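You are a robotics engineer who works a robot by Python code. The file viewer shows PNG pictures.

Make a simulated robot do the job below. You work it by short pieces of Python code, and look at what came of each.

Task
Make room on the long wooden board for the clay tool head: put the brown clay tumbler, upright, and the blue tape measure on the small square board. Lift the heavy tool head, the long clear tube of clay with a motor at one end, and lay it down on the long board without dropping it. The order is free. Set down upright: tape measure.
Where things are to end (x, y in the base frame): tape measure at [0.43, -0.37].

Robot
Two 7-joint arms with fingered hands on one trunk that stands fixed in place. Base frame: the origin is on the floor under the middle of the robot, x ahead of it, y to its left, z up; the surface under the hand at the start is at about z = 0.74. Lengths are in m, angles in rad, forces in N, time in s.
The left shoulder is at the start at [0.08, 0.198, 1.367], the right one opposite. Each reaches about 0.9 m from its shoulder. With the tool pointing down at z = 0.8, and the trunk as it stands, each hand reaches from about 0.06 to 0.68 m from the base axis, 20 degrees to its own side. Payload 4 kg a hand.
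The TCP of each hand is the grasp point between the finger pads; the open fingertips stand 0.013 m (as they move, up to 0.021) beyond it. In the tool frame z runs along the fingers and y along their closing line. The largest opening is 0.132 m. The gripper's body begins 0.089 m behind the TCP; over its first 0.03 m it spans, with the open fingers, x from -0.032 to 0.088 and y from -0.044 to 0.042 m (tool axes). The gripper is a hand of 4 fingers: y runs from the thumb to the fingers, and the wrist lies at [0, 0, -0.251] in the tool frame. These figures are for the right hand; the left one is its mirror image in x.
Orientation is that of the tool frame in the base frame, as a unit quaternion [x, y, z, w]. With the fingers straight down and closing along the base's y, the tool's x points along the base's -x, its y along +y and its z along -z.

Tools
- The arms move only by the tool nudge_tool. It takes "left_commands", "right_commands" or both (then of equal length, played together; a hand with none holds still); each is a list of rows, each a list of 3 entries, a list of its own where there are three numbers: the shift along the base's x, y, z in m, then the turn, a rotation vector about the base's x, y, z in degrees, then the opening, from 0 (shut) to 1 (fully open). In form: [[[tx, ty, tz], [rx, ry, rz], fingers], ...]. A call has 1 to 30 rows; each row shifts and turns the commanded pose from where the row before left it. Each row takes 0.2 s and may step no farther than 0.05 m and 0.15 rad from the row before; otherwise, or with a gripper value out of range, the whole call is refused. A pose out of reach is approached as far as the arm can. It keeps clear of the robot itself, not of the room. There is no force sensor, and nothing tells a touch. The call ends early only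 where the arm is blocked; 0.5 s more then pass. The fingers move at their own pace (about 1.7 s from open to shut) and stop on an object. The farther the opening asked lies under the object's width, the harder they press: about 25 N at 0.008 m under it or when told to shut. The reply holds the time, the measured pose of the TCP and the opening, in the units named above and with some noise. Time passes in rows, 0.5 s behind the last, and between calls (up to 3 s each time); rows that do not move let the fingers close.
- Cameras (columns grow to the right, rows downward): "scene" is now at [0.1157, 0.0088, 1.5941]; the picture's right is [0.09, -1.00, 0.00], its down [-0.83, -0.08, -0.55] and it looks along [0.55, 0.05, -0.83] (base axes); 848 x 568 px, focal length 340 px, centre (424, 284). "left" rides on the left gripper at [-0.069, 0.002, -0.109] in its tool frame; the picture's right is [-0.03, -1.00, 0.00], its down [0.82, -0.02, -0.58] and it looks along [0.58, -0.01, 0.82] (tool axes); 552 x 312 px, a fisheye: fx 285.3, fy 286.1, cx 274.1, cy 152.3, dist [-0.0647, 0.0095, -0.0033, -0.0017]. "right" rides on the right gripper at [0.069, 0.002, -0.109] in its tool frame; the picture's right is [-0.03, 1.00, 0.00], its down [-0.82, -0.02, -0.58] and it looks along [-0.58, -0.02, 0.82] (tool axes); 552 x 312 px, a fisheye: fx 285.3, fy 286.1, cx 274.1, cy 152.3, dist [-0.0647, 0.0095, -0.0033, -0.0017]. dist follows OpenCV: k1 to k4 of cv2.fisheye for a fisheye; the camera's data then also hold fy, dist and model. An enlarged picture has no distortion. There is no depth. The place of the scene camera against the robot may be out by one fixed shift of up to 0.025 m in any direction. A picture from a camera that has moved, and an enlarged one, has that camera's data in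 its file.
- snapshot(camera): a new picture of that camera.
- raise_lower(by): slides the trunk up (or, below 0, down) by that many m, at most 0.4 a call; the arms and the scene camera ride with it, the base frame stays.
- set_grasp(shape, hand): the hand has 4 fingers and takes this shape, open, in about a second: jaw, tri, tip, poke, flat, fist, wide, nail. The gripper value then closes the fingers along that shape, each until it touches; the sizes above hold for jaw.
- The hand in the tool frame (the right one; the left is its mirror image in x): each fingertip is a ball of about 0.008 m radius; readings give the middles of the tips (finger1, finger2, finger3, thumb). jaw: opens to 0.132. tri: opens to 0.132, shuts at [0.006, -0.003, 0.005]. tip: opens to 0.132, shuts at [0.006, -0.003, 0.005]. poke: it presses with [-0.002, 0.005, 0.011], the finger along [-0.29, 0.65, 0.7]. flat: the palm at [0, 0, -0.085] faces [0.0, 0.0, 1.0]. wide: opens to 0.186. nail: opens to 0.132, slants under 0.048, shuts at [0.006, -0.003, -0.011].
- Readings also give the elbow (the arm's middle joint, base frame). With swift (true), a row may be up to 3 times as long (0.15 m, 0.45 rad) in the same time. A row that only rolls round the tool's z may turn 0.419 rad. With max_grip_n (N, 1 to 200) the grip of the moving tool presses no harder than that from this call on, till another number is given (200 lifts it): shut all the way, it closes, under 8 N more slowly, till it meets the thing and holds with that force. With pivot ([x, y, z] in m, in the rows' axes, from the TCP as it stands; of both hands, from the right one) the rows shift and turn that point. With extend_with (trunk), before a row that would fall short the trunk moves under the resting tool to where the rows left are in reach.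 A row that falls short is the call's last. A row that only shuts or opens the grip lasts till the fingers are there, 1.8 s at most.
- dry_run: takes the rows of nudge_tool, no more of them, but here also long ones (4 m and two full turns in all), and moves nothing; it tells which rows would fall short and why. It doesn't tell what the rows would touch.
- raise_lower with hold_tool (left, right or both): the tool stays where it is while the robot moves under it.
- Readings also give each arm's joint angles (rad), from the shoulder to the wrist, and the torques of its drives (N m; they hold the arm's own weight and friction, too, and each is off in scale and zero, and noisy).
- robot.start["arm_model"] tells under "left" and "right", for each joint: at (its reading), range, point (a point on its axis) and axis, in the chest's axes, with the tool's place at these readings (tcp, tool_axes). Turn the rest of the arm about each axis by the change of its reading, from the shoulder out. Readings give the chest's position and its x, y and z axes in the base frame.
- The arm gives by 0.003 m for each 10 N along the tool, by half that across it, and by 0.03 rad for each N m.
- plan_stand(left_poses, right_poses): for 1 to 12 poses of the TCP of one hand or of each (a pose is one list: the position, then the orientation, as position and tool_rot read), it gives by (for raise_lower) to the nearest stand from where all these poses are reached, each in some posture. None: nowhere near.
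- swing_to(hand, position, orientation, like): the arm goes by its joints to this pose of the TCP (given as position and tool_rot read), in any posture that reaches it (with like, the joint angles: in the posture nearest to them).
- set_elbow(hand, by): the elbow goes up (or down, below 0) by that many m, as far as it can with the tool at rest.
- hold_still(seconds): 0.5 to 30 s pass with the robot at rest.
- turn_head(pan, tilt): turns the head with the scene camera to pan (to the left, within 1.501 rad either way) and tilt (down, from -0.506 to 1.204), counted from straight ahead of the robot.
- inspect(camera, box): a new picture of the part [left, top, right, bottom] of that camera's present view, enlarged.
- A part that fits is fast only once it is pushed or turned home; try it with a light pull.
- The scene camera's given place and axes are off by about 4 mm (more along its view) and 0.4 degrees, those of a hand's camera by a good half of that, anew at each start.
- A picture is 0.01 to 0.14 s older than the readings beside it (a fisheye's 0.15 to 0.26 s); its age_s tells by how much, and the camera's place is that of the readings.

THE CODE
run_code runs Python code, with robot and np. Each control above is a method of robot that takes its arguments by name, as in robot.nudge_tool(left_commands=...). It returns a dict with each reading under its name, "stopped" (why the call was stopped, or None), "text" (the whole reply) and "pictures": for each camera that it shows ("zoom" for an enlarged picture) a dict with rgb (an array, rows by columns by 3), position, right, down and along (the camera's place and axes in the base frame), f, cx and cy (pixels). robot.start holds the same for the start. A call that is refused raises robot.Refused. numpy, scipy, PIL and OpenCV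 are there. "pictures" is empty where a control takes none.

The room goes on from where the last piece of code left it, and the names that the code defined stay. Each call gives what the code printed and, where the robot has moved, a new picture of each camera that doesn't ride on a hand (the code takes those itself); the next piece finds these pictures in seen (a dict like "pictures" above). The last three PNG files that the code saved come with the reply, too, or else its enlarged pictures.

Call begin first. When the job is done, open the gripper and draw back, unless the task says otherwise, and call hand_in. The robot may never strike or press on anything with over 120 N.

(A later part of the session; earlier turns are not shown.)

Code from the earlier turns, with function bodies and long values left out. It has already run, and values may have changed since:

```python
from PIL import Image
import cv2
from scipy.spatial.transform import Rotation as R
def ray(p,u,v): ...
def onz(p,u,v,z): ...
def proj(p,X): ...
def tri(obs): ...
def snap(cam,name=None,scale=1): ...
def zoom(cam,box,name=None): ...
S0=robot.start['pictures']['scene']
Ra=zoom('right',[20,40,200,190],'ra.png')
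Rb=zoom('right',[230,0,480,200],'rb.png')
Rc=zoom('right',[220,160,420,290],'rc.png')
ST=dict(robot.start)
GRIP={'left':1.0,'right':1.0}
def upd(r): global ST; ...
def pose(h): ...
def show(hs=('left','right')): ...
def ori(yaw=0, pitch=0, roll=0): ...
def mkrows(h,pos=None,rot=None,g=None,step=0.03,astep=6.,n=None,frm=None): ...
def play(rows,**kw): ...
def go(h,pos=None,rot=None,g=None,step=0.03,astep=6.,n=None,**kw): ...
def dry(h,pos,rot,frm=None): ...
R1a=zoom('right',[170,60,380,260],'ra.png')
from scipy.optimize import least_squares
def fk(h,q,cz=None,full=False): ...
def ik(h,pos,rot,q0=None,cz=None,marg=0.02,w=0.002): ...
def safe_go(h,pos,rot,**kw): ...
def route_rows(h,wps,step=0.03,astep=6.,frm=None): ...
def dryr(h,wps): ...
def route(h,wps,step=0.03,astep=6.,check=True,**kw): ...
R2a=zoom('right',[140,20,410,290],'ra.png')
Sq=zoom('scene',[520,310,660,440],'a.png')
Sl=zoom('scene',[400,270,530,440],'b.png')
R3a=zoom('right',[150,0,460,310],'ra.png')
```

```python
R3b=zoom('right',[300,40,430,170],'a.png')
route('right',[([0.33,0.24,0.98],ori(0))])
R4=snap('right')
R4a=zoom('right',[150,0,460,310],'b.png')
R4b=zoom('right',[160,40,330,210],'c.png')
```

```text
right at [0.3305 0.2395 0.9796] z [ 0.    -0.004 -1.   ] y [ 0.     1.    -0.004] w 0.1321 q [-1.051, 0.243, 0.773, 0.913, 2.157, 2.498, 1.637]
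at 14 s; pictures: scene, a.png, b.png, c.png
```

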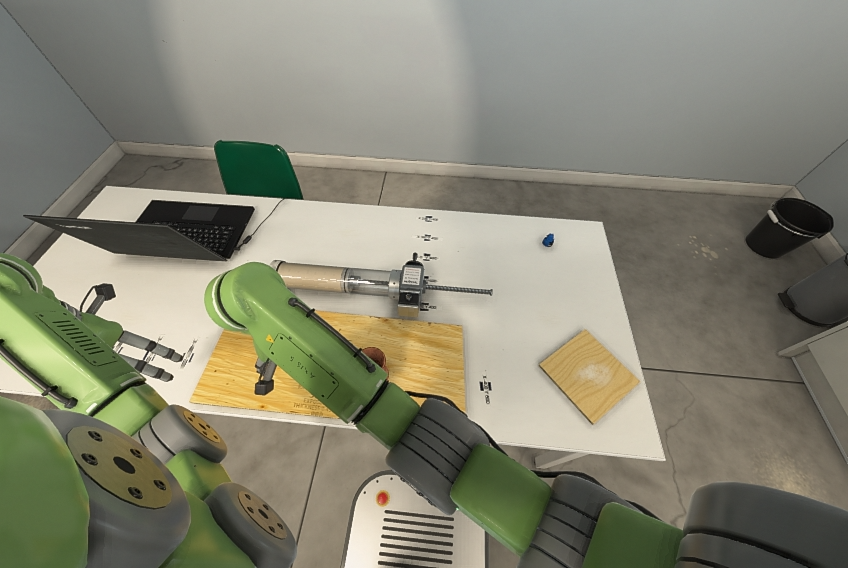

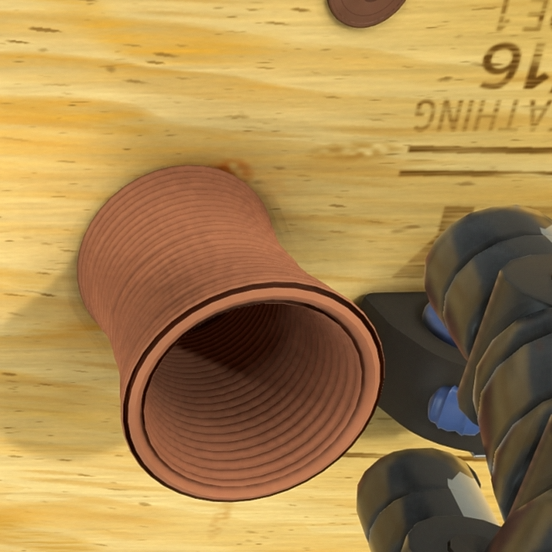

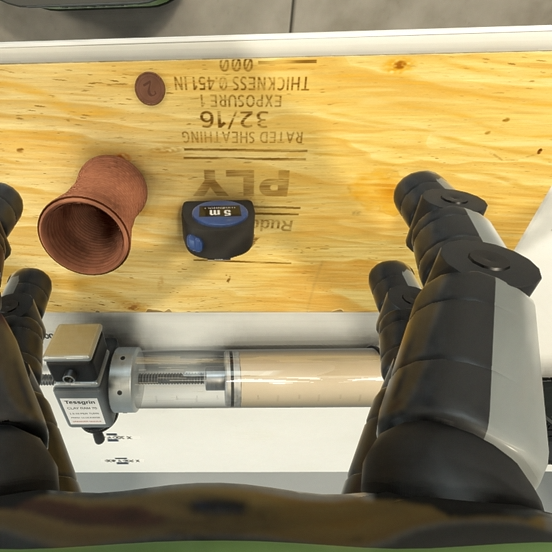

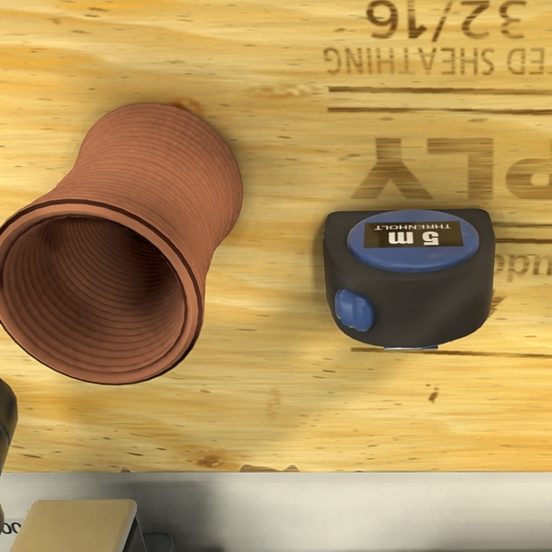

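```python
Z1=dict(S0); Z1.update(f=1930.7,cx=844.3,cy=-204.5)
Z0=dict(S0); Z0.update(f=1201.0,cx=650.1,cy=298.1)
Z2=dict(S0); Z2.update(f=1379.1,cx=-290.1,cy=-64.9)
OBS={
'coin':[('r',R3a,374,87),('r',R4a,150,88),('r',Rb,400.5,195),('s',Z1,407.5,502.5),('s',Sl,31,464)],
'knot':[('r',R3a,176,102),('r',Rb,195,210.5),('s',Sl,262.5,478)],
'nr':[('r',R3a,31,68),('r',Rb,53,175),('s',Sl,426,538)],
'fr':[('r',R3a,111,315.5),('r',Rb,82,438),('s',Sl,413,181.5),('r',R1a,339,308),('r',Rc,146.5,123)],
'screw':[('r',Rb,22,518),('r',R3a,63,386),('s',Sl,512,70),('r',R1a,241,430),('r',Rc,56,239)],
'conn':[('s',Sl,233.5,83),('r',R3a,235,385),('r',Rc,366,227),('r',R4a,68,378),('s',Z0,594,332)],
'sqn':[('r',Ra,306.5,218.5),('r',R2a,239.5,9.5),('s',Sq,440,493),('s',Z2,404,496)],
'sqr':[('r',Ra,233,338),('r',R2a,53.5,206),('s',Z2,596,321)],
'sql':[('r',Ra,480.5,346.5),('r',R2a,413,224.5),('s',Sq,201,233),('s',Sl,671,313)],
'sqf':[('r',R2a,234,345),('s',Sq,405,77),('s',Z2,369,108)],
'lineR':[('r',R4b,328,89),('r',R3b,408,148.5),('s',Z1,381,373)],
'lineR2':[('r',R4b,327,109),('r',R3b,399,173.5),('s',Z1,382,355)],
'btn':[('r',R4b,353,311),('s',Z1,362,172)],
}
CAL={'s':np.zeros(6),'r':np.zeros(6),'l':np.zeros(6)}
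def cor(c,p,cal=None):
    e=(cal or CAL)[c]; q=dict(p)
    M=np.stack([p['right'],p['down'],p['along']],1)
    M2=M@R.from_rotvec(e[3:]).as_matrix()
    q['position']=np.array(p['position'])+(e[:3] if c=='s' else M@e[:3])
    q['right'],q['down'],q['along']=M2.T
    return q
def BA(OBS):
    names=list(OBS); X0=[tri([o[1:] for o in OBS[n]])[0] for n in names]
    pics=[]; 
    key=lambda p:tuple(np.round(np.r_[p['position'],p['along']],5))
    for n in names:
        for o in OBS[n]:
            if key(o[1]) not in pics: pics.append(key(o[1]))
    def f(x):
        cal={'s':x[:6],'r':x[6:12],'l':x[12:18]}; res=[]
        pe=x[18:18+6*len(pics)].reshape(-1,6); X=x[18+6*len(pics):].reshape(-1,3)
        for n,P in zip(names,X):
            for c,p,u,v in OBS[n]:
                q=cor(c,p,cal); q=cor('r',q,{'r':pe[pics.index(key(p))]})
                res+=list((proj(q,P)[0]-[u,v])/1.0)
        res+=list(x[:3]/0.015)+list(x[3:6]/0.005)+list(x[6:9]/0.002)+list(x[9:12]/0.004)+list(x[12:15]/0.002)+list(x[15:18]/0.004)
        res+=list((pe/np.r_[[0.0007]*3,[0.002]*3]).ravel())
        return np.array(res)
    s=least_squares(f,np.r_[np.zeros(18+6*len(pics)),np.ravel(X0)],loss='soft_l1')
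    x=s.x; CAL.update(s=x[:6],r=x[6:12],l=x[12:18]); X=x[18+6*len(pics):].reshape(-1,3)
    print(CAL,'rms',np.sqrt(np.mean(s.fun**2)),'max',np.abs(s.fun).max())
    for n,P in zip(names,X): print(n,P)
    return dict(zip(names,X))
PT=BA(OBS)
```

```text
{'s': array([ 0.0083, -0.0172, -0.0001, -0.0001,  0.0031,  0.0019]), 'r': array([ 0.0002, -0.0001, -0.0001,  0.0019, -0.001 ,  0.0018]), 'l': array([ 0.,  0.,  0., -0.,  0.,  0.])} rms 0.5879796318854738 max 3.941244385010009
coin [0.3073 0.191  0.7537]
knot [0.3147 0.0248 0.749 ]
nr [ 0.2856 -0.0937  0.7462]
fr [ 0.5598 -0.0758  0.7522]
screw [ 0.6579 -0.1536  0.7832]
conn [0.5908 0.075  0.8351]
sqn [ 0.331  -0.3955  0.7474]
sqr [ 0.4464 -0.5326  0.749 ]
sql [ 0.4687 -0.2807  0.745 ]
sqf [ 0.5832 -0.418   0.7487]
lineR [0.3596 0.2162 0.7533]
lineR2 [0.3678 0.2155 0.7535]
btn [0.4264 0.2252 0.8159]
at 14 s; pictures: none, as the robot has not moved
```

```python
def circ(c,r,n=90): 
    a=np.linspace(0,2*np.pi,n); return np.stack([c[0]+r*np.cos(a),c[1]+r*np.sin(a),c[2]+0*a],1)
def fitcirc(obs,x0,fixz=None):
    def f(x):
        z=x[2] if fixz is None else fixz
        return [np.linalg.norm(onz(cor(c,p),u,v,z)[:2]-x[:2])-x[3] for c,p,pts in obs for u,v in pts]+[0.001*(x[2]-x0[2])]
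    s=least_squares(f,x0); return s.x,np.abs(s.fun).max()
print('rim',fitcirc([('r',R3b,[(122,410),(280,282),(384,365),(225,500),(185,318),(350,300),(330,462),(150,470)]),('r',R4b,[(70,200),(205,295),(110,383),(165,232),(180,352),(30,350)]),('s',Z1,[(442,232),(540,140),(620,210),(523,307),(470,169),(598,163)])],[0.39,0.14,0.86,0.035]))
print('base',fitcirc([('r',R3b,[(78,268),(100,205),(140,175),(190,166),(235,178)]),('r',R4b,[(100,120),(150,102),(205,120),(243,190)]),('s',Z1,[(485,340),(510,370),(555,382),(610,358),(639,295)])],[0.39,0.14,0.76,0.035]))
def overlay(c,p,polys,name,scale=1):
    im=np.ascontiguousarray(p['rgb']).copy()
    if scale!=1: im=cv2.resize(im,None,fx=scale,fy=scale,interpolation=cv2.INTER_CUBIC)
    for P in polys:
        uv=(proj(cor(c,p),P)*scale)
        if len(uv)==1: cv2.circle(im,tuple(int(round(a)) for a in uv[0]),3,(255,0,0),-1)
        else: cv2.polylines(im,[np.round(uv*16).astype(np.int32)],False,(0,255,255),1,cv2.LINE_AA,4)
    Image.fromarray(im).save(name)
q=cor('r',R4b)
for n,uv in dict(bl=(327,212),br=(489,209)).items(): print(n,onz(q,*uv,0.752))
q=cor('s',Z1)
for n,uv in dict(bl=(262,243),br=(407,257)).items(): print(n,onz(q,*uv,0.752))
print('label',tri([(cor('r',R4b),413,237),(cor('s',Z1),310,232)]))
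print('clip',tri([(cor('r',R4b),411,348),(cor('s',Z1),322,129)]))
```

```text
rim (array([0.3966, 0.1424, 0.8535, 0.0349]), np.float64(0.0030353487239304366))
base (array([0.3965, 0.1424, 0.7569, 0.0348]), np.float64(0.0011883239006560617))
bl [0.4125 0.2118 0.752 ]
br [0.413  0.2832 0.752 ]
bl [0.4132 0.2817 0.752 ]
br [0.4128 0.2149 0.752 ]
label (array([0.4063, 0.2486, 0.7917]), [8.508309852667769e-06, 8.508309852745818e-06])
clip (array([0.4442, 0.2472, 0.8148]), [0.0003181502229306472, 0.0003181502229305827])
at 14 s; pictures: none, as the robot has not moved
```

```python
TP=np.array([0.426,0.248,0.792])
print(dryr('right',[([0.426,0.248,0.93],ori(90)),(TP,ori(90))]))
def P7(p,r): return list(map(float,p))+r.as_quat().tolist()
print(robot.plan_stand(right_poses=[P7(TP,ori(90)),P7([0.426,0.248,0.95],ori(90)),P7([0.43,-0.37,0.79],ori(39.5)),P7([0.484,-0.442,0.81],ori(-50.5)),P7([0.3965,0.1424,0.81],ori(0))])['text'])
show()
```

```text
right hand would fall short: row 15 (row 15: the arm is stretched; short by 0.012 m and 0.0 rad; the last pose is in reach with the trunk moved by -0.15 m; with extend_with the robot looks for a place from which the rows are in reach)
by: -0.2
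left [0.2984 0.5498 1.0001] z [-0.002  0.    -1.   ] y [0. 1. 0.] w 0.132 
  q [1.014, -0.208, 1.152, 1.1, 1.909, 2.793, 2.466] tau [-0.54, 10.23, 13.01, 6.03, 0.04, 0.0, -0.11] elb [0.1453, 0.3012, 1.1467]
right [0.3305 0.2395 0.9796] z [ 0.    -0.004 -1.   ] y [ 0.     1.    -0.004] w 0.1321 
  q [-1.051, 0.243, 0.773, 0.913, 2.157, 2.498, 1.637] tau [-0.02, 14.62, 12.96, 5.82, 0.09, 0.12, -0.02] elb [0.178, -0.0242, 1.1601]
clock 13.7 chest [0.0019, 0.0037, 1.3797]
at 14 s; pictures: scene
```

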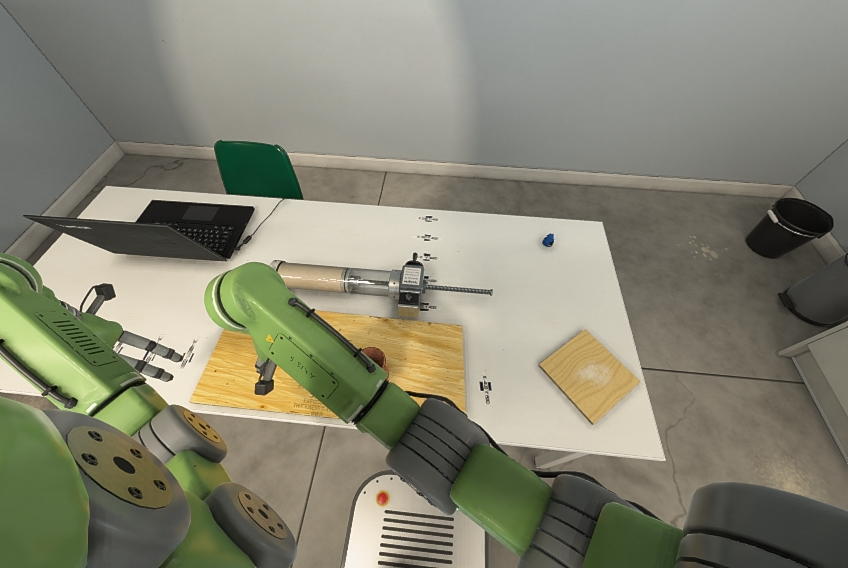

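```python
route('right',[([0.426,0.248,0.93],ori(90))])
r=upd(robot.raise_lower(by=-0.12,hold_tool='both')); show()
print(dryr('right',[(TP,ori(90))]))
R5=snap('right','r.png',1.5)
```

```text
right at [0.4281 0.2467 0.9299] z [-0.0113 -0.     -0.9999] y [-0.9999 -0.0028  0.0113] w 0.1321 q [-0.904, 0.56, 0.539, 0.562, 2.463, 2.046, 0.215]
left [0.2986 0.5485 1.0018] z [-0.002 -0.002 -1.   ] y [-0.     1.    -0.002] w 0.132 
  q [1.014, -0.223, 1.239, 1.044, 1.843, 2.864, 2.4] tau [-0.37, 10.73, 12.68, 6.99, 0.06, 0.02, -0.05] elb [0.1459, 0.303, 1.143]
right [0.427  0.2485 0.9307] z [-0.0085  0.     -1.    ] y [-1.      0.0028  0.0085] w 0.1321 
  q [-0.906, 0.571, 0.513, 0.628, 2.417, 2.124, 0.175] tau [-0.52, 17.21, 13.35, 5.75, 0.03, 0.18, -0.05] elb [0.2355, 0.002, 1.1766]
clock 19.5 chest [0.002, 0.0033, 1.365]
every row is in reach
at 20 s; pictures: scene, r.png
```

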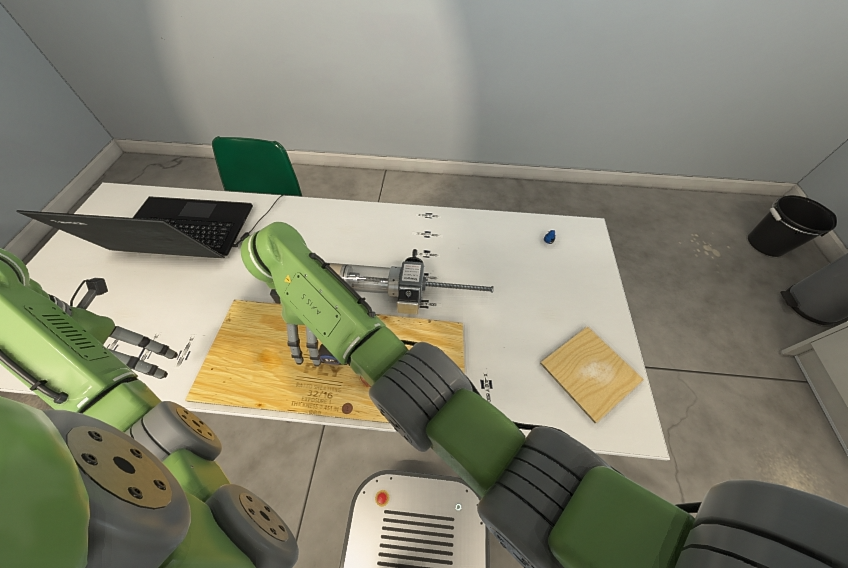

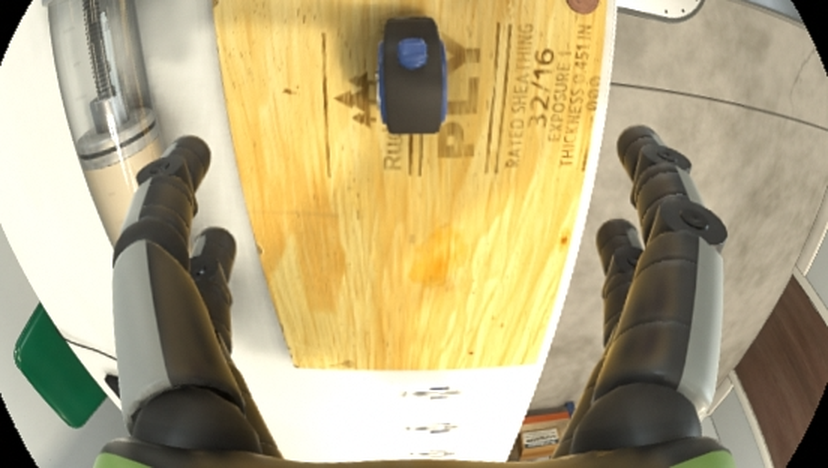

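```python
print(r['text'][-600:])
route('left',[([0.30,0.58,0.88],ori(0))])
r=upd(robot.raise_lower(by=-0.08,hold_tool='both')); show()
route('right',[([0.426,0.248,0.88],ori(90),0.6)])
R5a=zoom('right',[190,10,360,180],'a.png')
def box(c,sx,sy,z0,z1,yaw=0):
    M=R.from_euler('z',yaw,degrees=True).as_matrix()
    b=np.array([[-sx,-sy,0],[sx,-sy,0],[sx,sy,0],[-sx,sy,0],[-sx,-sy,0]])/2@M.T+np.r_[c[:2],0]
    return [b+[0,0,z0],b+[0,0,z1]]
overlay('r',R5a,box([0.426,0.248],0.036,0.072,0.786,0.82),'a.png')
```

```text
427, 0.2485, 0.9307]
right_tool_rot: [-0.706, 0.708, 0.003, -0.003]
right_width: 0.1321
right_shape: jaw
right_fingertips: [[0.0173, 0.0744, 0.0052], [-0.0178, 0.0738, 0.0054], [-0.0179, -0.074, 0.0056], [0.0183, -0.0738, 0.0046]]
right_joint angles: [-0.906, 0.571, 0.513, 0.628, 2.417, 2.124, 0.175]
right_joint torques: [-0.52, 17.21, 13.35, 5.75, 0.03, 0.18, -0.05]
right_elbow: [0.2355, 0.002, 1.1766]
trunk travel left (down, up): [-0.774, 0.066]
chest position: [0.002, 0.0033, 1.365]
chest axes: [[1.0, 0.0, -0.0017], [0.0, 1.0, -0.0022], [0.0017, 0.0022, 1.0]]
head pan, tilt: [0.096, 0.984]
left at [0.2997 0.5786 0.8808] z [-0.002 -0.002 -1.   ] y [-0.     1.    -0.002] w 0.132 q [1.051, 0.023, 0.637, 1.194, 2.265, 2.351, 2.786]
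left [0.2992 0.5801 0.8811] z [-0.002 -0.002 -1.   ] y [-0.     1.    -0.002] w 0.132 
  q [1.051, 0.033, 0.67, 1.25, 2.119, 2.55, 2.639] tau [-0.93, 12.5, 11.87, 7.14, 0.06, -0.03, -0.07] elb [0.1513, 0.3204, 1.0558]
right [0.4274 0.248  0.9325] z [-0.0085  0.     -1.    ] y [-1.      0.0028  0.0085] w 0.1321 
  q [-0.904, 0.571, 0.564, 0.677, 2.32, 2.283, 0.077] tau [-0.33, 17.31, 13.69, 5.56, 0.02, 0.19, -0.04] elb [0.2428, 0.0076, 1.1478]
clock 24.0 chest [0.0027, 0.0027, 1.3263]
right at [0.426  0.2461 0.8782] z [-0.0028  0.     -1.    ] y [-1.      0.      0.0028] w 0.1 q [-0.909, 0.574, 0.429, 0.702, 2.423, 2.105, 0.188]
at 25 s; pictures: scene, a.png
```

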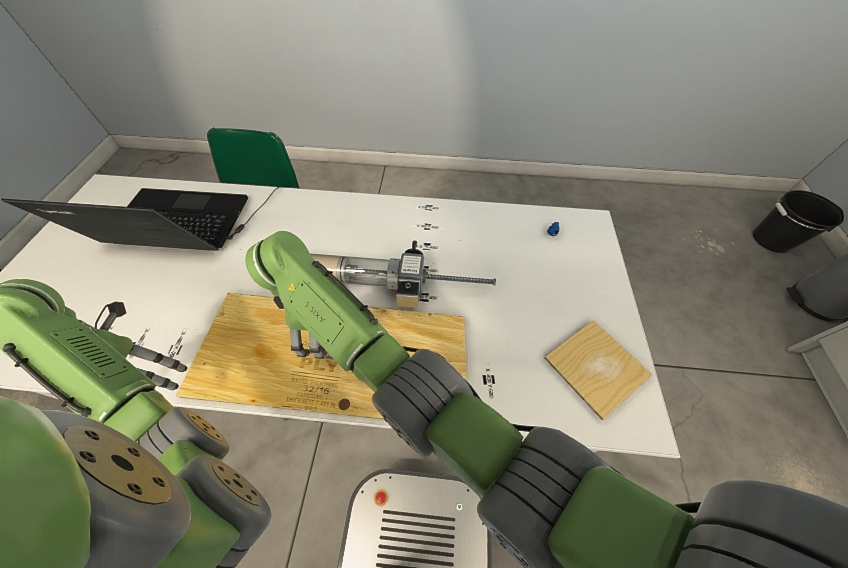

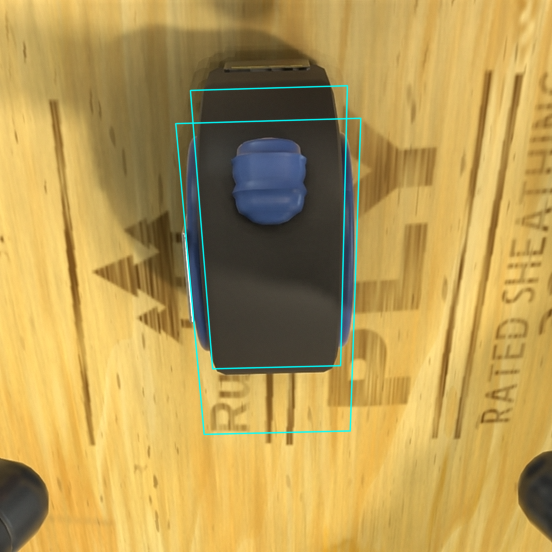

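```python
route('right',[([0.426,0.248,0.83],ori(90),0.55)],step=0.02)
route('right',[([0.426,0.248,0.791],ori(90),0.55)],step=0.012)
show(['right'])
snap('right','r.png',1.5)
```

```text
right at [0.4261 0.2494 0.8309] z [-0.0028  0.     -1.    ] y [-1.      0.      0.0028] w 0.0727 q [-0.909, 0.646, 0.278, 0.649, 2.527, 1.911, 0.293]
right at [0.4255 0.247  0.7902] z [ 0.0042 -0.0042 -1.    ] y [-1.     -0.0028 -0.0042] w 0.0728 q [-0.913, 0.731, 0.133, 0.571, 2.609, 1.719, 0.387]
right [0.4255 0.247  0.7902] z [ 0.0042 -0.0042 -1.    ] y [-1.     -0.0028 -0.0042] w 0.0728 
  q [-0.913, 0.731, 0.133, 0.571, 2.609, 1.719, 0.387] tau [-0.29, 17.45, 12.06, 5.57, 0.08, 0.07, -0.03] elb [0.2399, 0.0092, 1.1222]
clock 27.6 chest [0.0027, 0.0028, 1.3263]
at 28 s; pictures: scene, r.png
```

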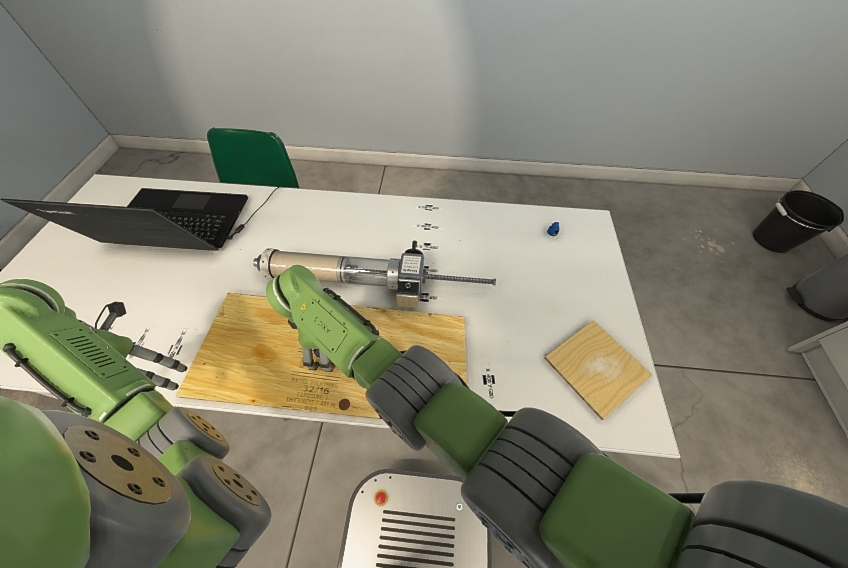

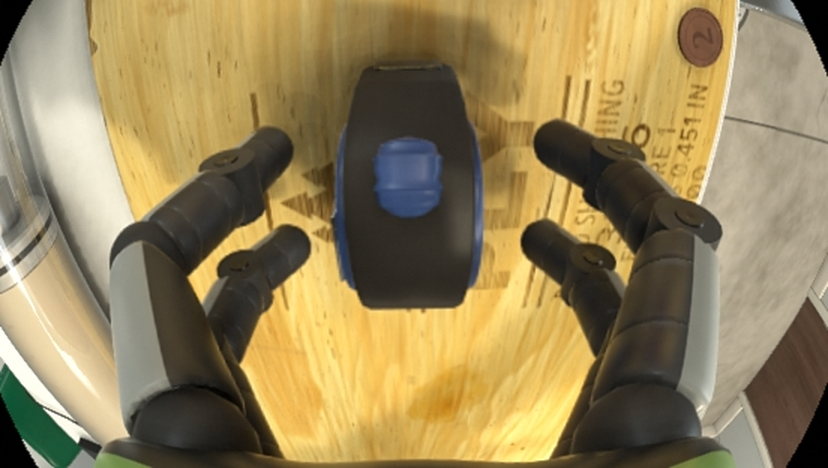

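```python
def grip(h,g,n=2,**kw):
    r=play({h:[[[0,0,0],[0,0,0],g]]*n},**kw); print(h,'w',ST[h+'_width'],ST[h+'_fingertips'],ST[h+'_position']); return r
grip('right',0.0,3,max_grip_n=15)
TAPE_PICK=pose('right')
G0=snap('right','a.png',1.5)
route('right',[([0.426,0.247,0.825],ori(90))],step=0.008)
show(['right'])
G1=snap('right','b.png',1.5)
```

```text
right w 0.0276 [[0.0181, 0.0221, 0.0052], [-0.0188, 0.0211, 0.0046], [-0.0174, -0.0209, 0.0056], [0.0177, -0.0201, 0.0049]] [0.4258, 0.2468, 0.7903]
right at [0.4263 0.2483 0.8254] z [ 0.0042  0.0071 -1.    ] y [-1.     -0.0014 -0.0042] w 0.0276 q [-0.913, 0.637, 0.265, 0.661, 2.538, 1.887, 0.307]
right [0.4263 0.2483 0.8254] z [ 0.0042  0.0071 -1.    ] y [-1.     -0.0014 -0.0042] w 0.0276 
  q [-0.913, 0.637, 0.265, 0.661, 2.538, 1.887, 0.307] tau [-0.2, 19.17, 13.81, 6.39, 0.12, 0.08, 0.0] elb [0.2323, 0.0008, 1.1159]
clock 32.2 chest [0.0028, 0.0029, 1.3263]
at 32 s; pictures: scene, a.png, b.png
```

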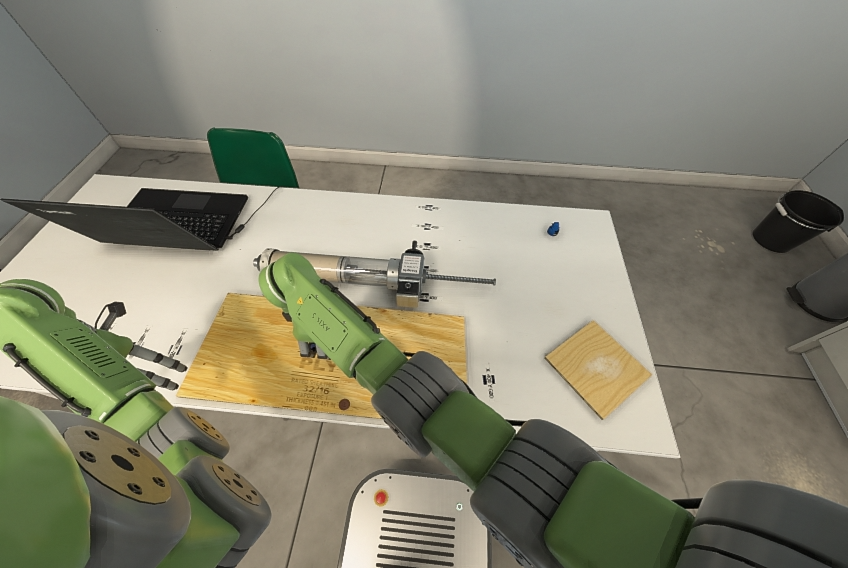

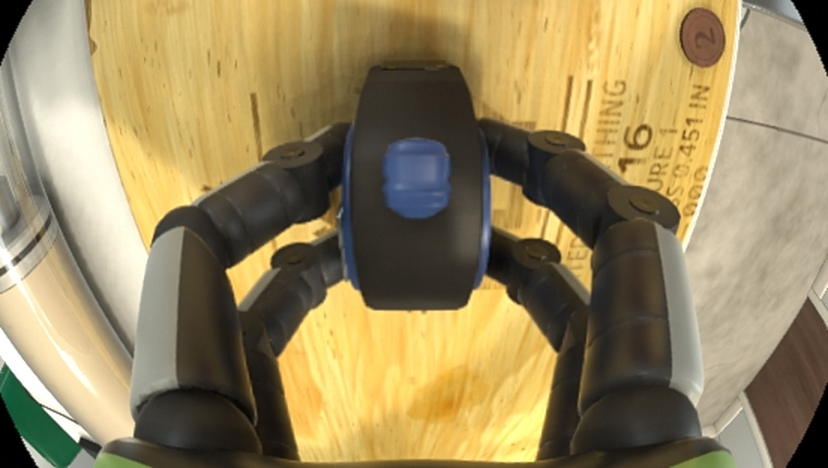

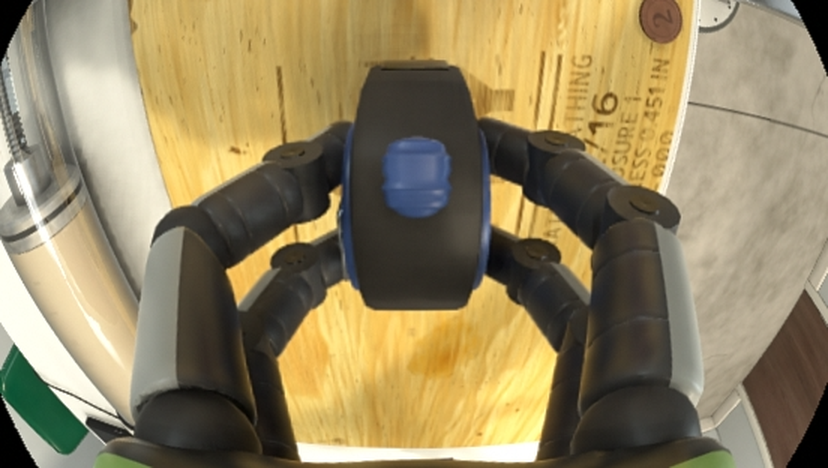

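```python
wps=[([0.426,0.248,0.935],ori(90)),([0.45,0.0,0.935],ori(75)),([0.46,-0.2,0.90],ori(55)),([0.43,-0.37,0.86],ori(39.5)),([0.43,-0.37,0.82],ori(39.5))]
print(dryr('right',wps))
route('right',wps,step=0.022,astep=4)
G2=snap('right','b.png',1.5)
show(['right'])
```

```text
every row is in reach
right at [ 0.4309 -0.3714  0.822 ] z [-0.0044  0.0005 -1.    ] y [-0.6363  0.7714  0.0032] w 0.0272 q [0.459, -0.241, 0.85, 1.162, 2.353, 2.22, -0.367]
right [ 0.4309 -0.3714  0.822 ] z [-0.0044  0.0005 -1.    ] y [-0.6363  0.7714  0.0032] w 0.0272 
  q [0.459, -0.241, 0.85, 1.162, 2.353, 2.22, -0.367] tau [-0.89, 9.52, 13.28, 6.83, 0.05, 0.16, 0.02] elb [0.1558, -0.2406, 1.0481]
clock 41.2 chest [0.0028, -0.0006, 1.3296]
at 41 s; pictures: scene, b.png
```

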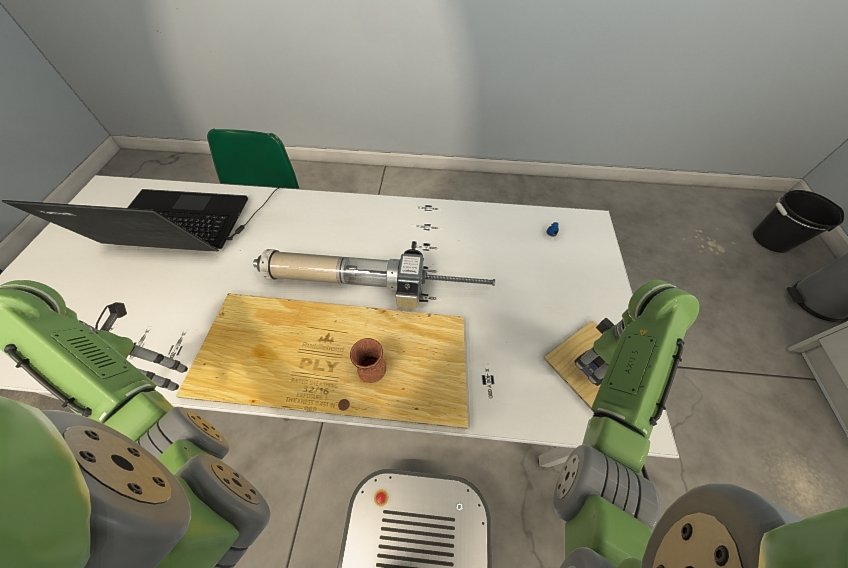

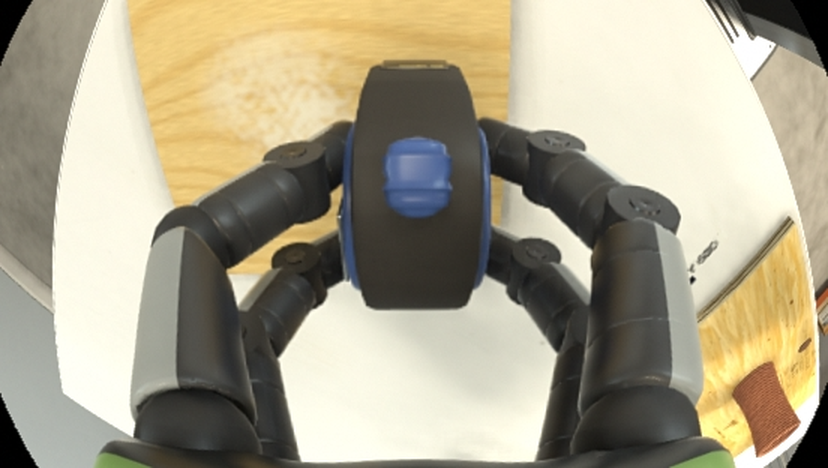

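```python
def nud(h,d,rv=(0,0,0),n=1,**kw):
    return play({h:[[(np.array(d)/n).tolist(),(np.array(rv)/n).tolist(),GRIP[h]]]*n},**kw)
route('right',[([0.43,-0.37,0.797],ori(39.5))],step=0.008)
print(ST['right_position'],ST['right_joint torques'])
for i in range(5):
    nud('right',[0,0,-0.002]); print(ST['right_position'],ST['right_joint torques'],ST['right_width'])
G3=snap('right','b.png',1.5)
```

```text
right at [ 0.4292 -0.3677  0.7961] z [ 0.0019  0.0007 -1.    ] y [-0.6343  0.7731 -0.0007] w 0.0272 q [0.461, -0.229, 0.775, 1.168, 2.417, 2.119, -0.304]
[0.4292, -0.3677, 0.7961] [-0.11, 9.09, 12.63, 6.89, 0.11, 0.1, -0.06]
[0.4311, -0.3699, 0.7949] [-0.68, 9.1, 12.48, 7.06, 0.09, 0.07, 0.0] 0.0272
[0.4289, -0.3686, 0.7923] [-0.58, 9.11, 12.8, 6.95, -0.06, 0.21, 0.03] 0.0272
[0.4304, -0.3689, 0.7902] [-0.63, 10.03, 12.29, 6.52, 0.02, 0.09, 0.04] 0.0272
[0.4288, -0.3694, 0.7889] [-0.2, 8.78, 10.95, 5.44, -0.03, -0.06, -0.02] 0.0273
[0.4289, -0.3693, 0.7886] [-0.66, 7.5, 9.25, 4.62, 0.22, 0.08, 0.02] 0.0273
at 45 s; pictures: scene, b.png
```

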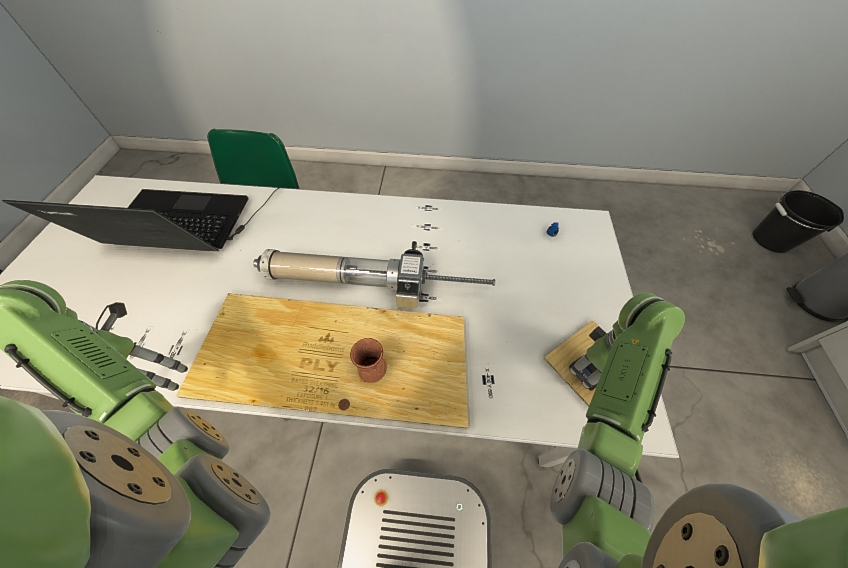

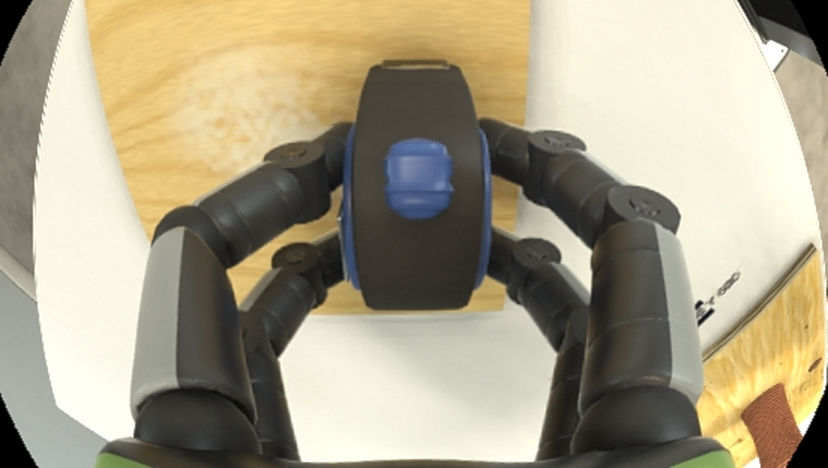

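```python
nud('right',[0,0,0.0015])
grip('right',0.3,1); grip('right',0.6,2)
route('right',[([0.429,-0.369,0.84],ori(39.5))],step=0.012)
route('right',[([0.429,-0.369,0.92],ori(39.5)),([0.38,-0.38,0.93],ori(0),1.0)],step=0.02)
R6=zoom('right',[150,0,400,250],'a.png')
SQ=np.array([PT['sqn'],PT['sqr'],PT['sqf'],PT['sql'],PT['sqn']]);SQ[:,2]=0.75
overlay('r',R6,box([0.43,-0.37],0.072,0.036,0.751,0.786,39.5)+[SQ,circ([0.485,-0.442,0.751],0.035)],'a.png')
```

```text
right w 0.0402 [[0.0171, 0.0286, 0.0044], [-0.0178, 0.0285, 0.0053], [-0.0177, -0.0281, 0.0049], [0.0183, -0.0284, 0.0046]] [0.4292, -0.3704, 0.7881]
right w 0.0774 [[0.0182, 0.0473, 0.0048], [-0.0179, 0.0472, 0.0052], [-0.0178, -0.0471, 0.005], [0.0183, -0.0469, 0.0062]] [0.4294, -0.3704, 0.7882]
right at [ 0.4288 -0.3675  0.8397] z [ 0.0044 -0.0005 -1.    ] y [-0.6348  0.7726 -0.0032] w 0.0775 q [0.459, -0.276, 0.897, 1.194, 2.316, 2.283, -0.405]
right at [ 0.3803 -0.3811  0.9304] z [-0.    -0.004 -1.   ] y [ 0.002  1.    -0.004] w 0.1318 q [0.552, -0.531, 1.288, 1.22, 2.073, 2.606, -0.047]
at 52 s; pictures: scene, a.png
```

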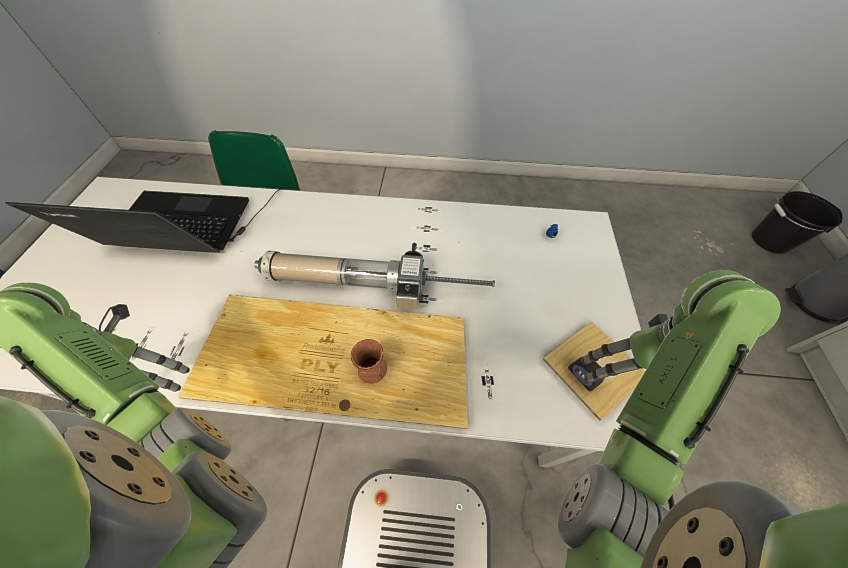

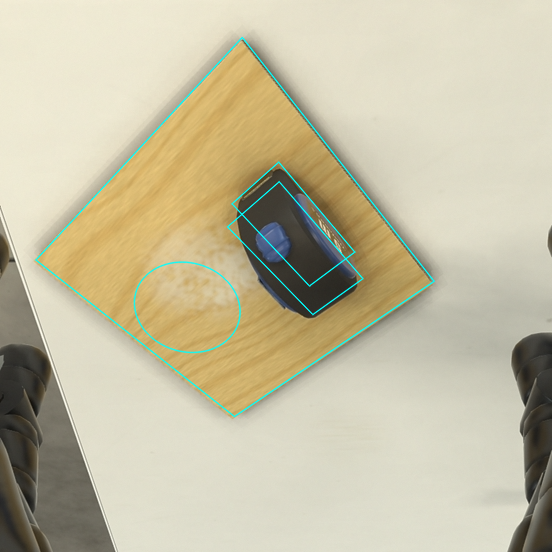

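```python
TU=np.array([0.3965,0.1424])
wps=[([0.45,-0.3,0.93],ori(-5)),([0.45,-0.05,0.93],ori(-15)),([*TU,0.92],ori(-20))]
print(dryr('right',wps+[([*TU,0.815],ori(-20))]))
route('right',wps,step=0.03)
R7=zoom('right',[170,0,390,220],'a.png')
overlay('r',R7,[circ([*TU,0.752],0.035),circ([*TU,0.8535],0.035),circ([*TU,0.805],0.028)],'a.png',1.5)
```

```text
every row is in reach
right at [0.3957 0.1429 0.9183] z [ 0.001   0.0059 -1.    ] y [0.337  0.9415 0.0059] w 0.1318 q [-0.822, 0.099, 0.737, 1.129, 2.108, 2.566, 1.7]
at 57 s; pictures: scene, a.png
```

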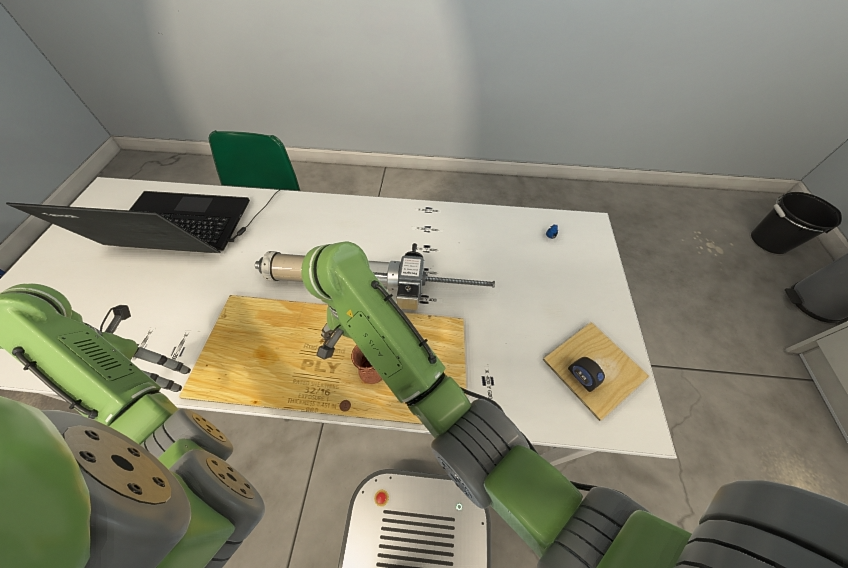

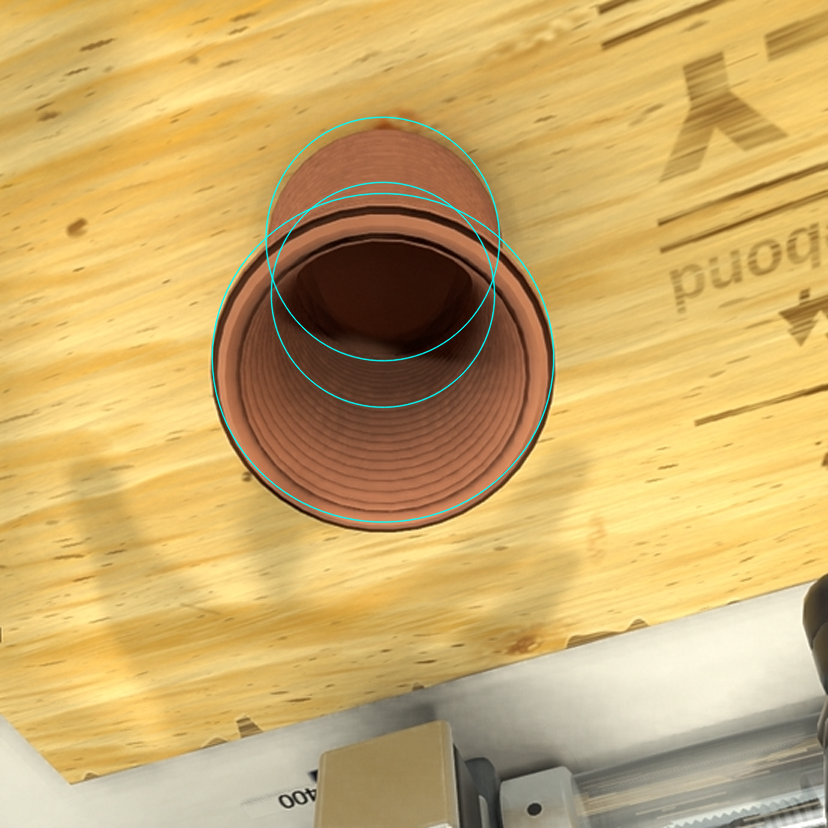

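```python
TU=np.array([0.398,0.142])
route('right',[([*TU,0.814],ori(-20),0.9)],step=0.015)
R8=snap('right')
overlay('r',R8,[circ([*TU,0.8535],0.035),circ([*TU,0.805],0.028)],'a.png',1.5)
```

```text
right at [0.3983 0.1436 0.8167] z [-0.0013  0.0043 -1.    ] y [0.3445 0.9388 0.0036] w 0.1183 q [-0.817, 0.194, 0.408, 1.147, 2.384, 2.173, 1.979]
at 59 s; pictures: scene, a.png
```

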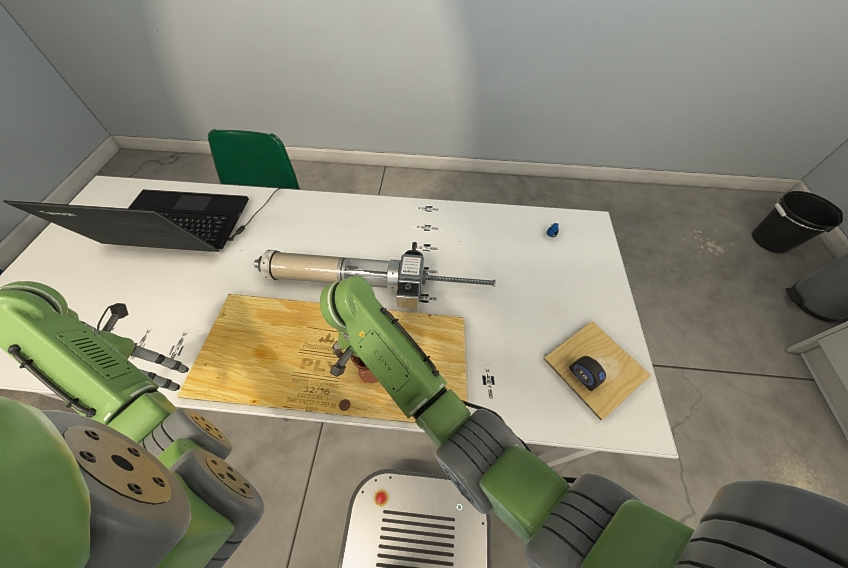

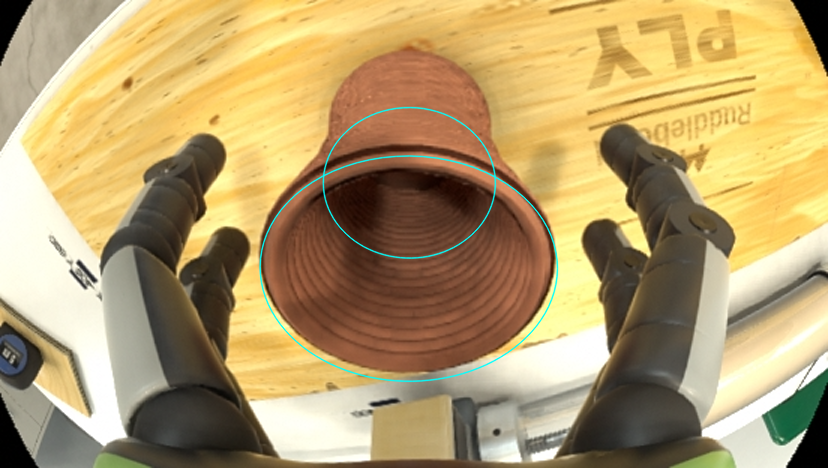

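```python
nud('right',[-0.001,-0.001,-0.002])
grip('right',0.62,1)
grip('right',0.0,3,max_grip_n=9)
TUM_PICK=pose('right'); print(ST['right_joint torques'])
snap('right','a.png',1.5)
nud('right',[0,0,0.03],n=5)
show(['right'])
snap('right','b.png',1.5)
```

```text
right w 0.0815 [[0.018, 0.0481, 0.0047], [-0.018, 0.0496, 0.0054], [-0.0179, -0.0482, 0.0052], [0.0183, -0.0493, 0.0051]] [0.3987, 0.1427, 0.8127]
right w 0.0427 [[0.0185, 0.027, 0.0045], [-0.0184, 0.0294, 0.0048], [-0.018, -0.0278, 0.0046], [0.0187, -0.0285, 0.005]] [0.3976, 0.1416, 0.8118]
[-0.5, 13.49, 12.34, 6.17, 0.05, 0.21, -0.03]
right [0.3982 0.142  0.8445] z [-0.0013  0.0043 -1.    ] y [0.3445 0.9388 0.0036] w 0.0427 
  q [-0.815, 0.161, 0.487, 1.178, 2.306, 2.299, 1.899] tau [-0.01, 13.71, 12.13, 5.93, 0.07, 0.15, -0.04] elb [0.1893, -0.0841, 1.0546]
clock 65.0 chest [0.0024, 0.0019, 1.3325]
at 65 s; pictures: scene, a.png, b.png
```

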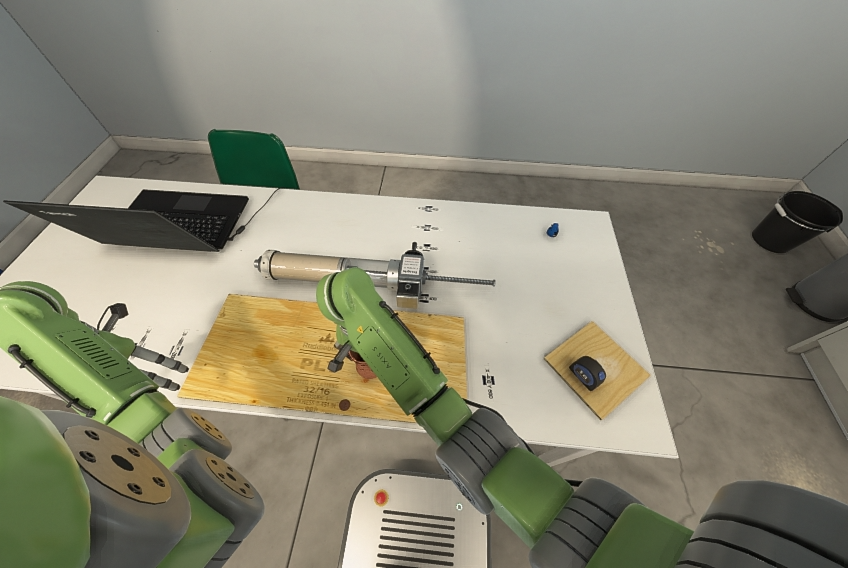

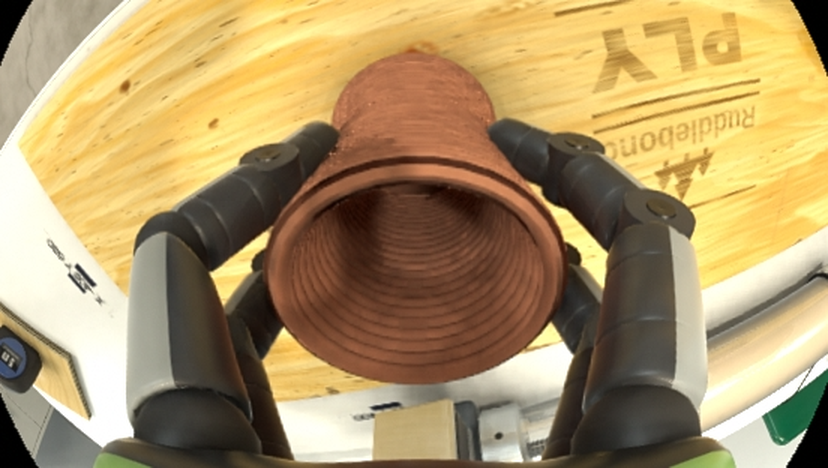

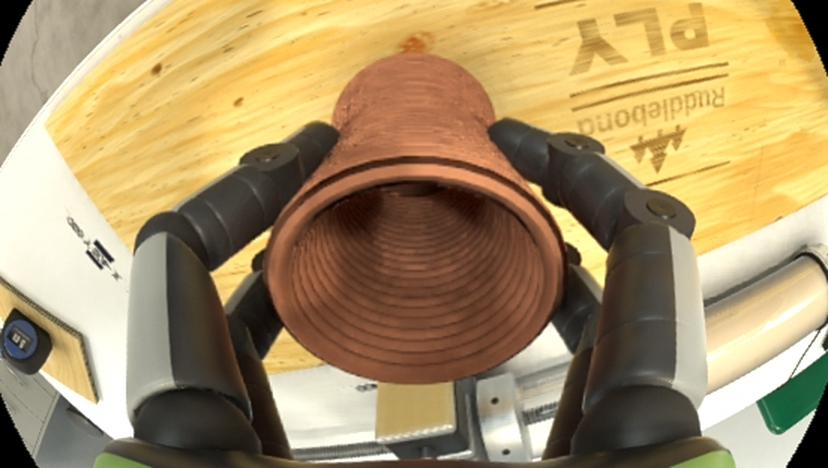

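```python
TG=np.array([0.481,-0.437])
wps=[([0.41,0.13,0.92],ori(-20)),([0.45,-0.05,0.92],ori(-28)),([0.47,-0.25,0.92],ori(-40)),([*TG,0.92],ori(-50.5)),([*TG,0.87],ori(-50.5))]
print(dryr('right',wps+[([*TG,0.81],ori(-50.5))]))
route('right',wps,step=0.022,astep=4)
route('right',[([*TG,0.823],ori(-50.5))],step=0.01)
snap('right','b.png',1.5)
show(['right'])
```

```text
every row is in reach
right at [ 0.4797 -0.4363  0.8702] z [ 0.0008  0.0018 -1.    ] y [0.7684 0.64   0.0018] w 0.0416 q [0.543, 0.082, 0.728, 1.033, 2.283, 2.332, 1.042]
right at [ 0.4816 -0.4377  0.8215] z [-0.0009  0.0027 -1.    ] y [0.7752 0.6317 0.0009] w 0.0416 q [0.543, 0.14, 0.574, 1.012, 2.402, 2.143, 1.171]
right [ 0.4816 -0.4377  0.8215] z [-0.0009  0.0027 -1.    ] y [0.7752 0.6317 0.0009] w 0.0416 
  q [0.543, 0.14, 0.574, 1.012, 2.402, 2.143, 1.171] tau [0.0, 12.87, 13.44, 6.47, 0.03, 0.19, -0.1] elb [0.2177, -0.2802, 1.0638]
clock 75.1 chest [0.0026, 0.0002, 1.3329]
at 75 s; pictures: scene, b.png
```

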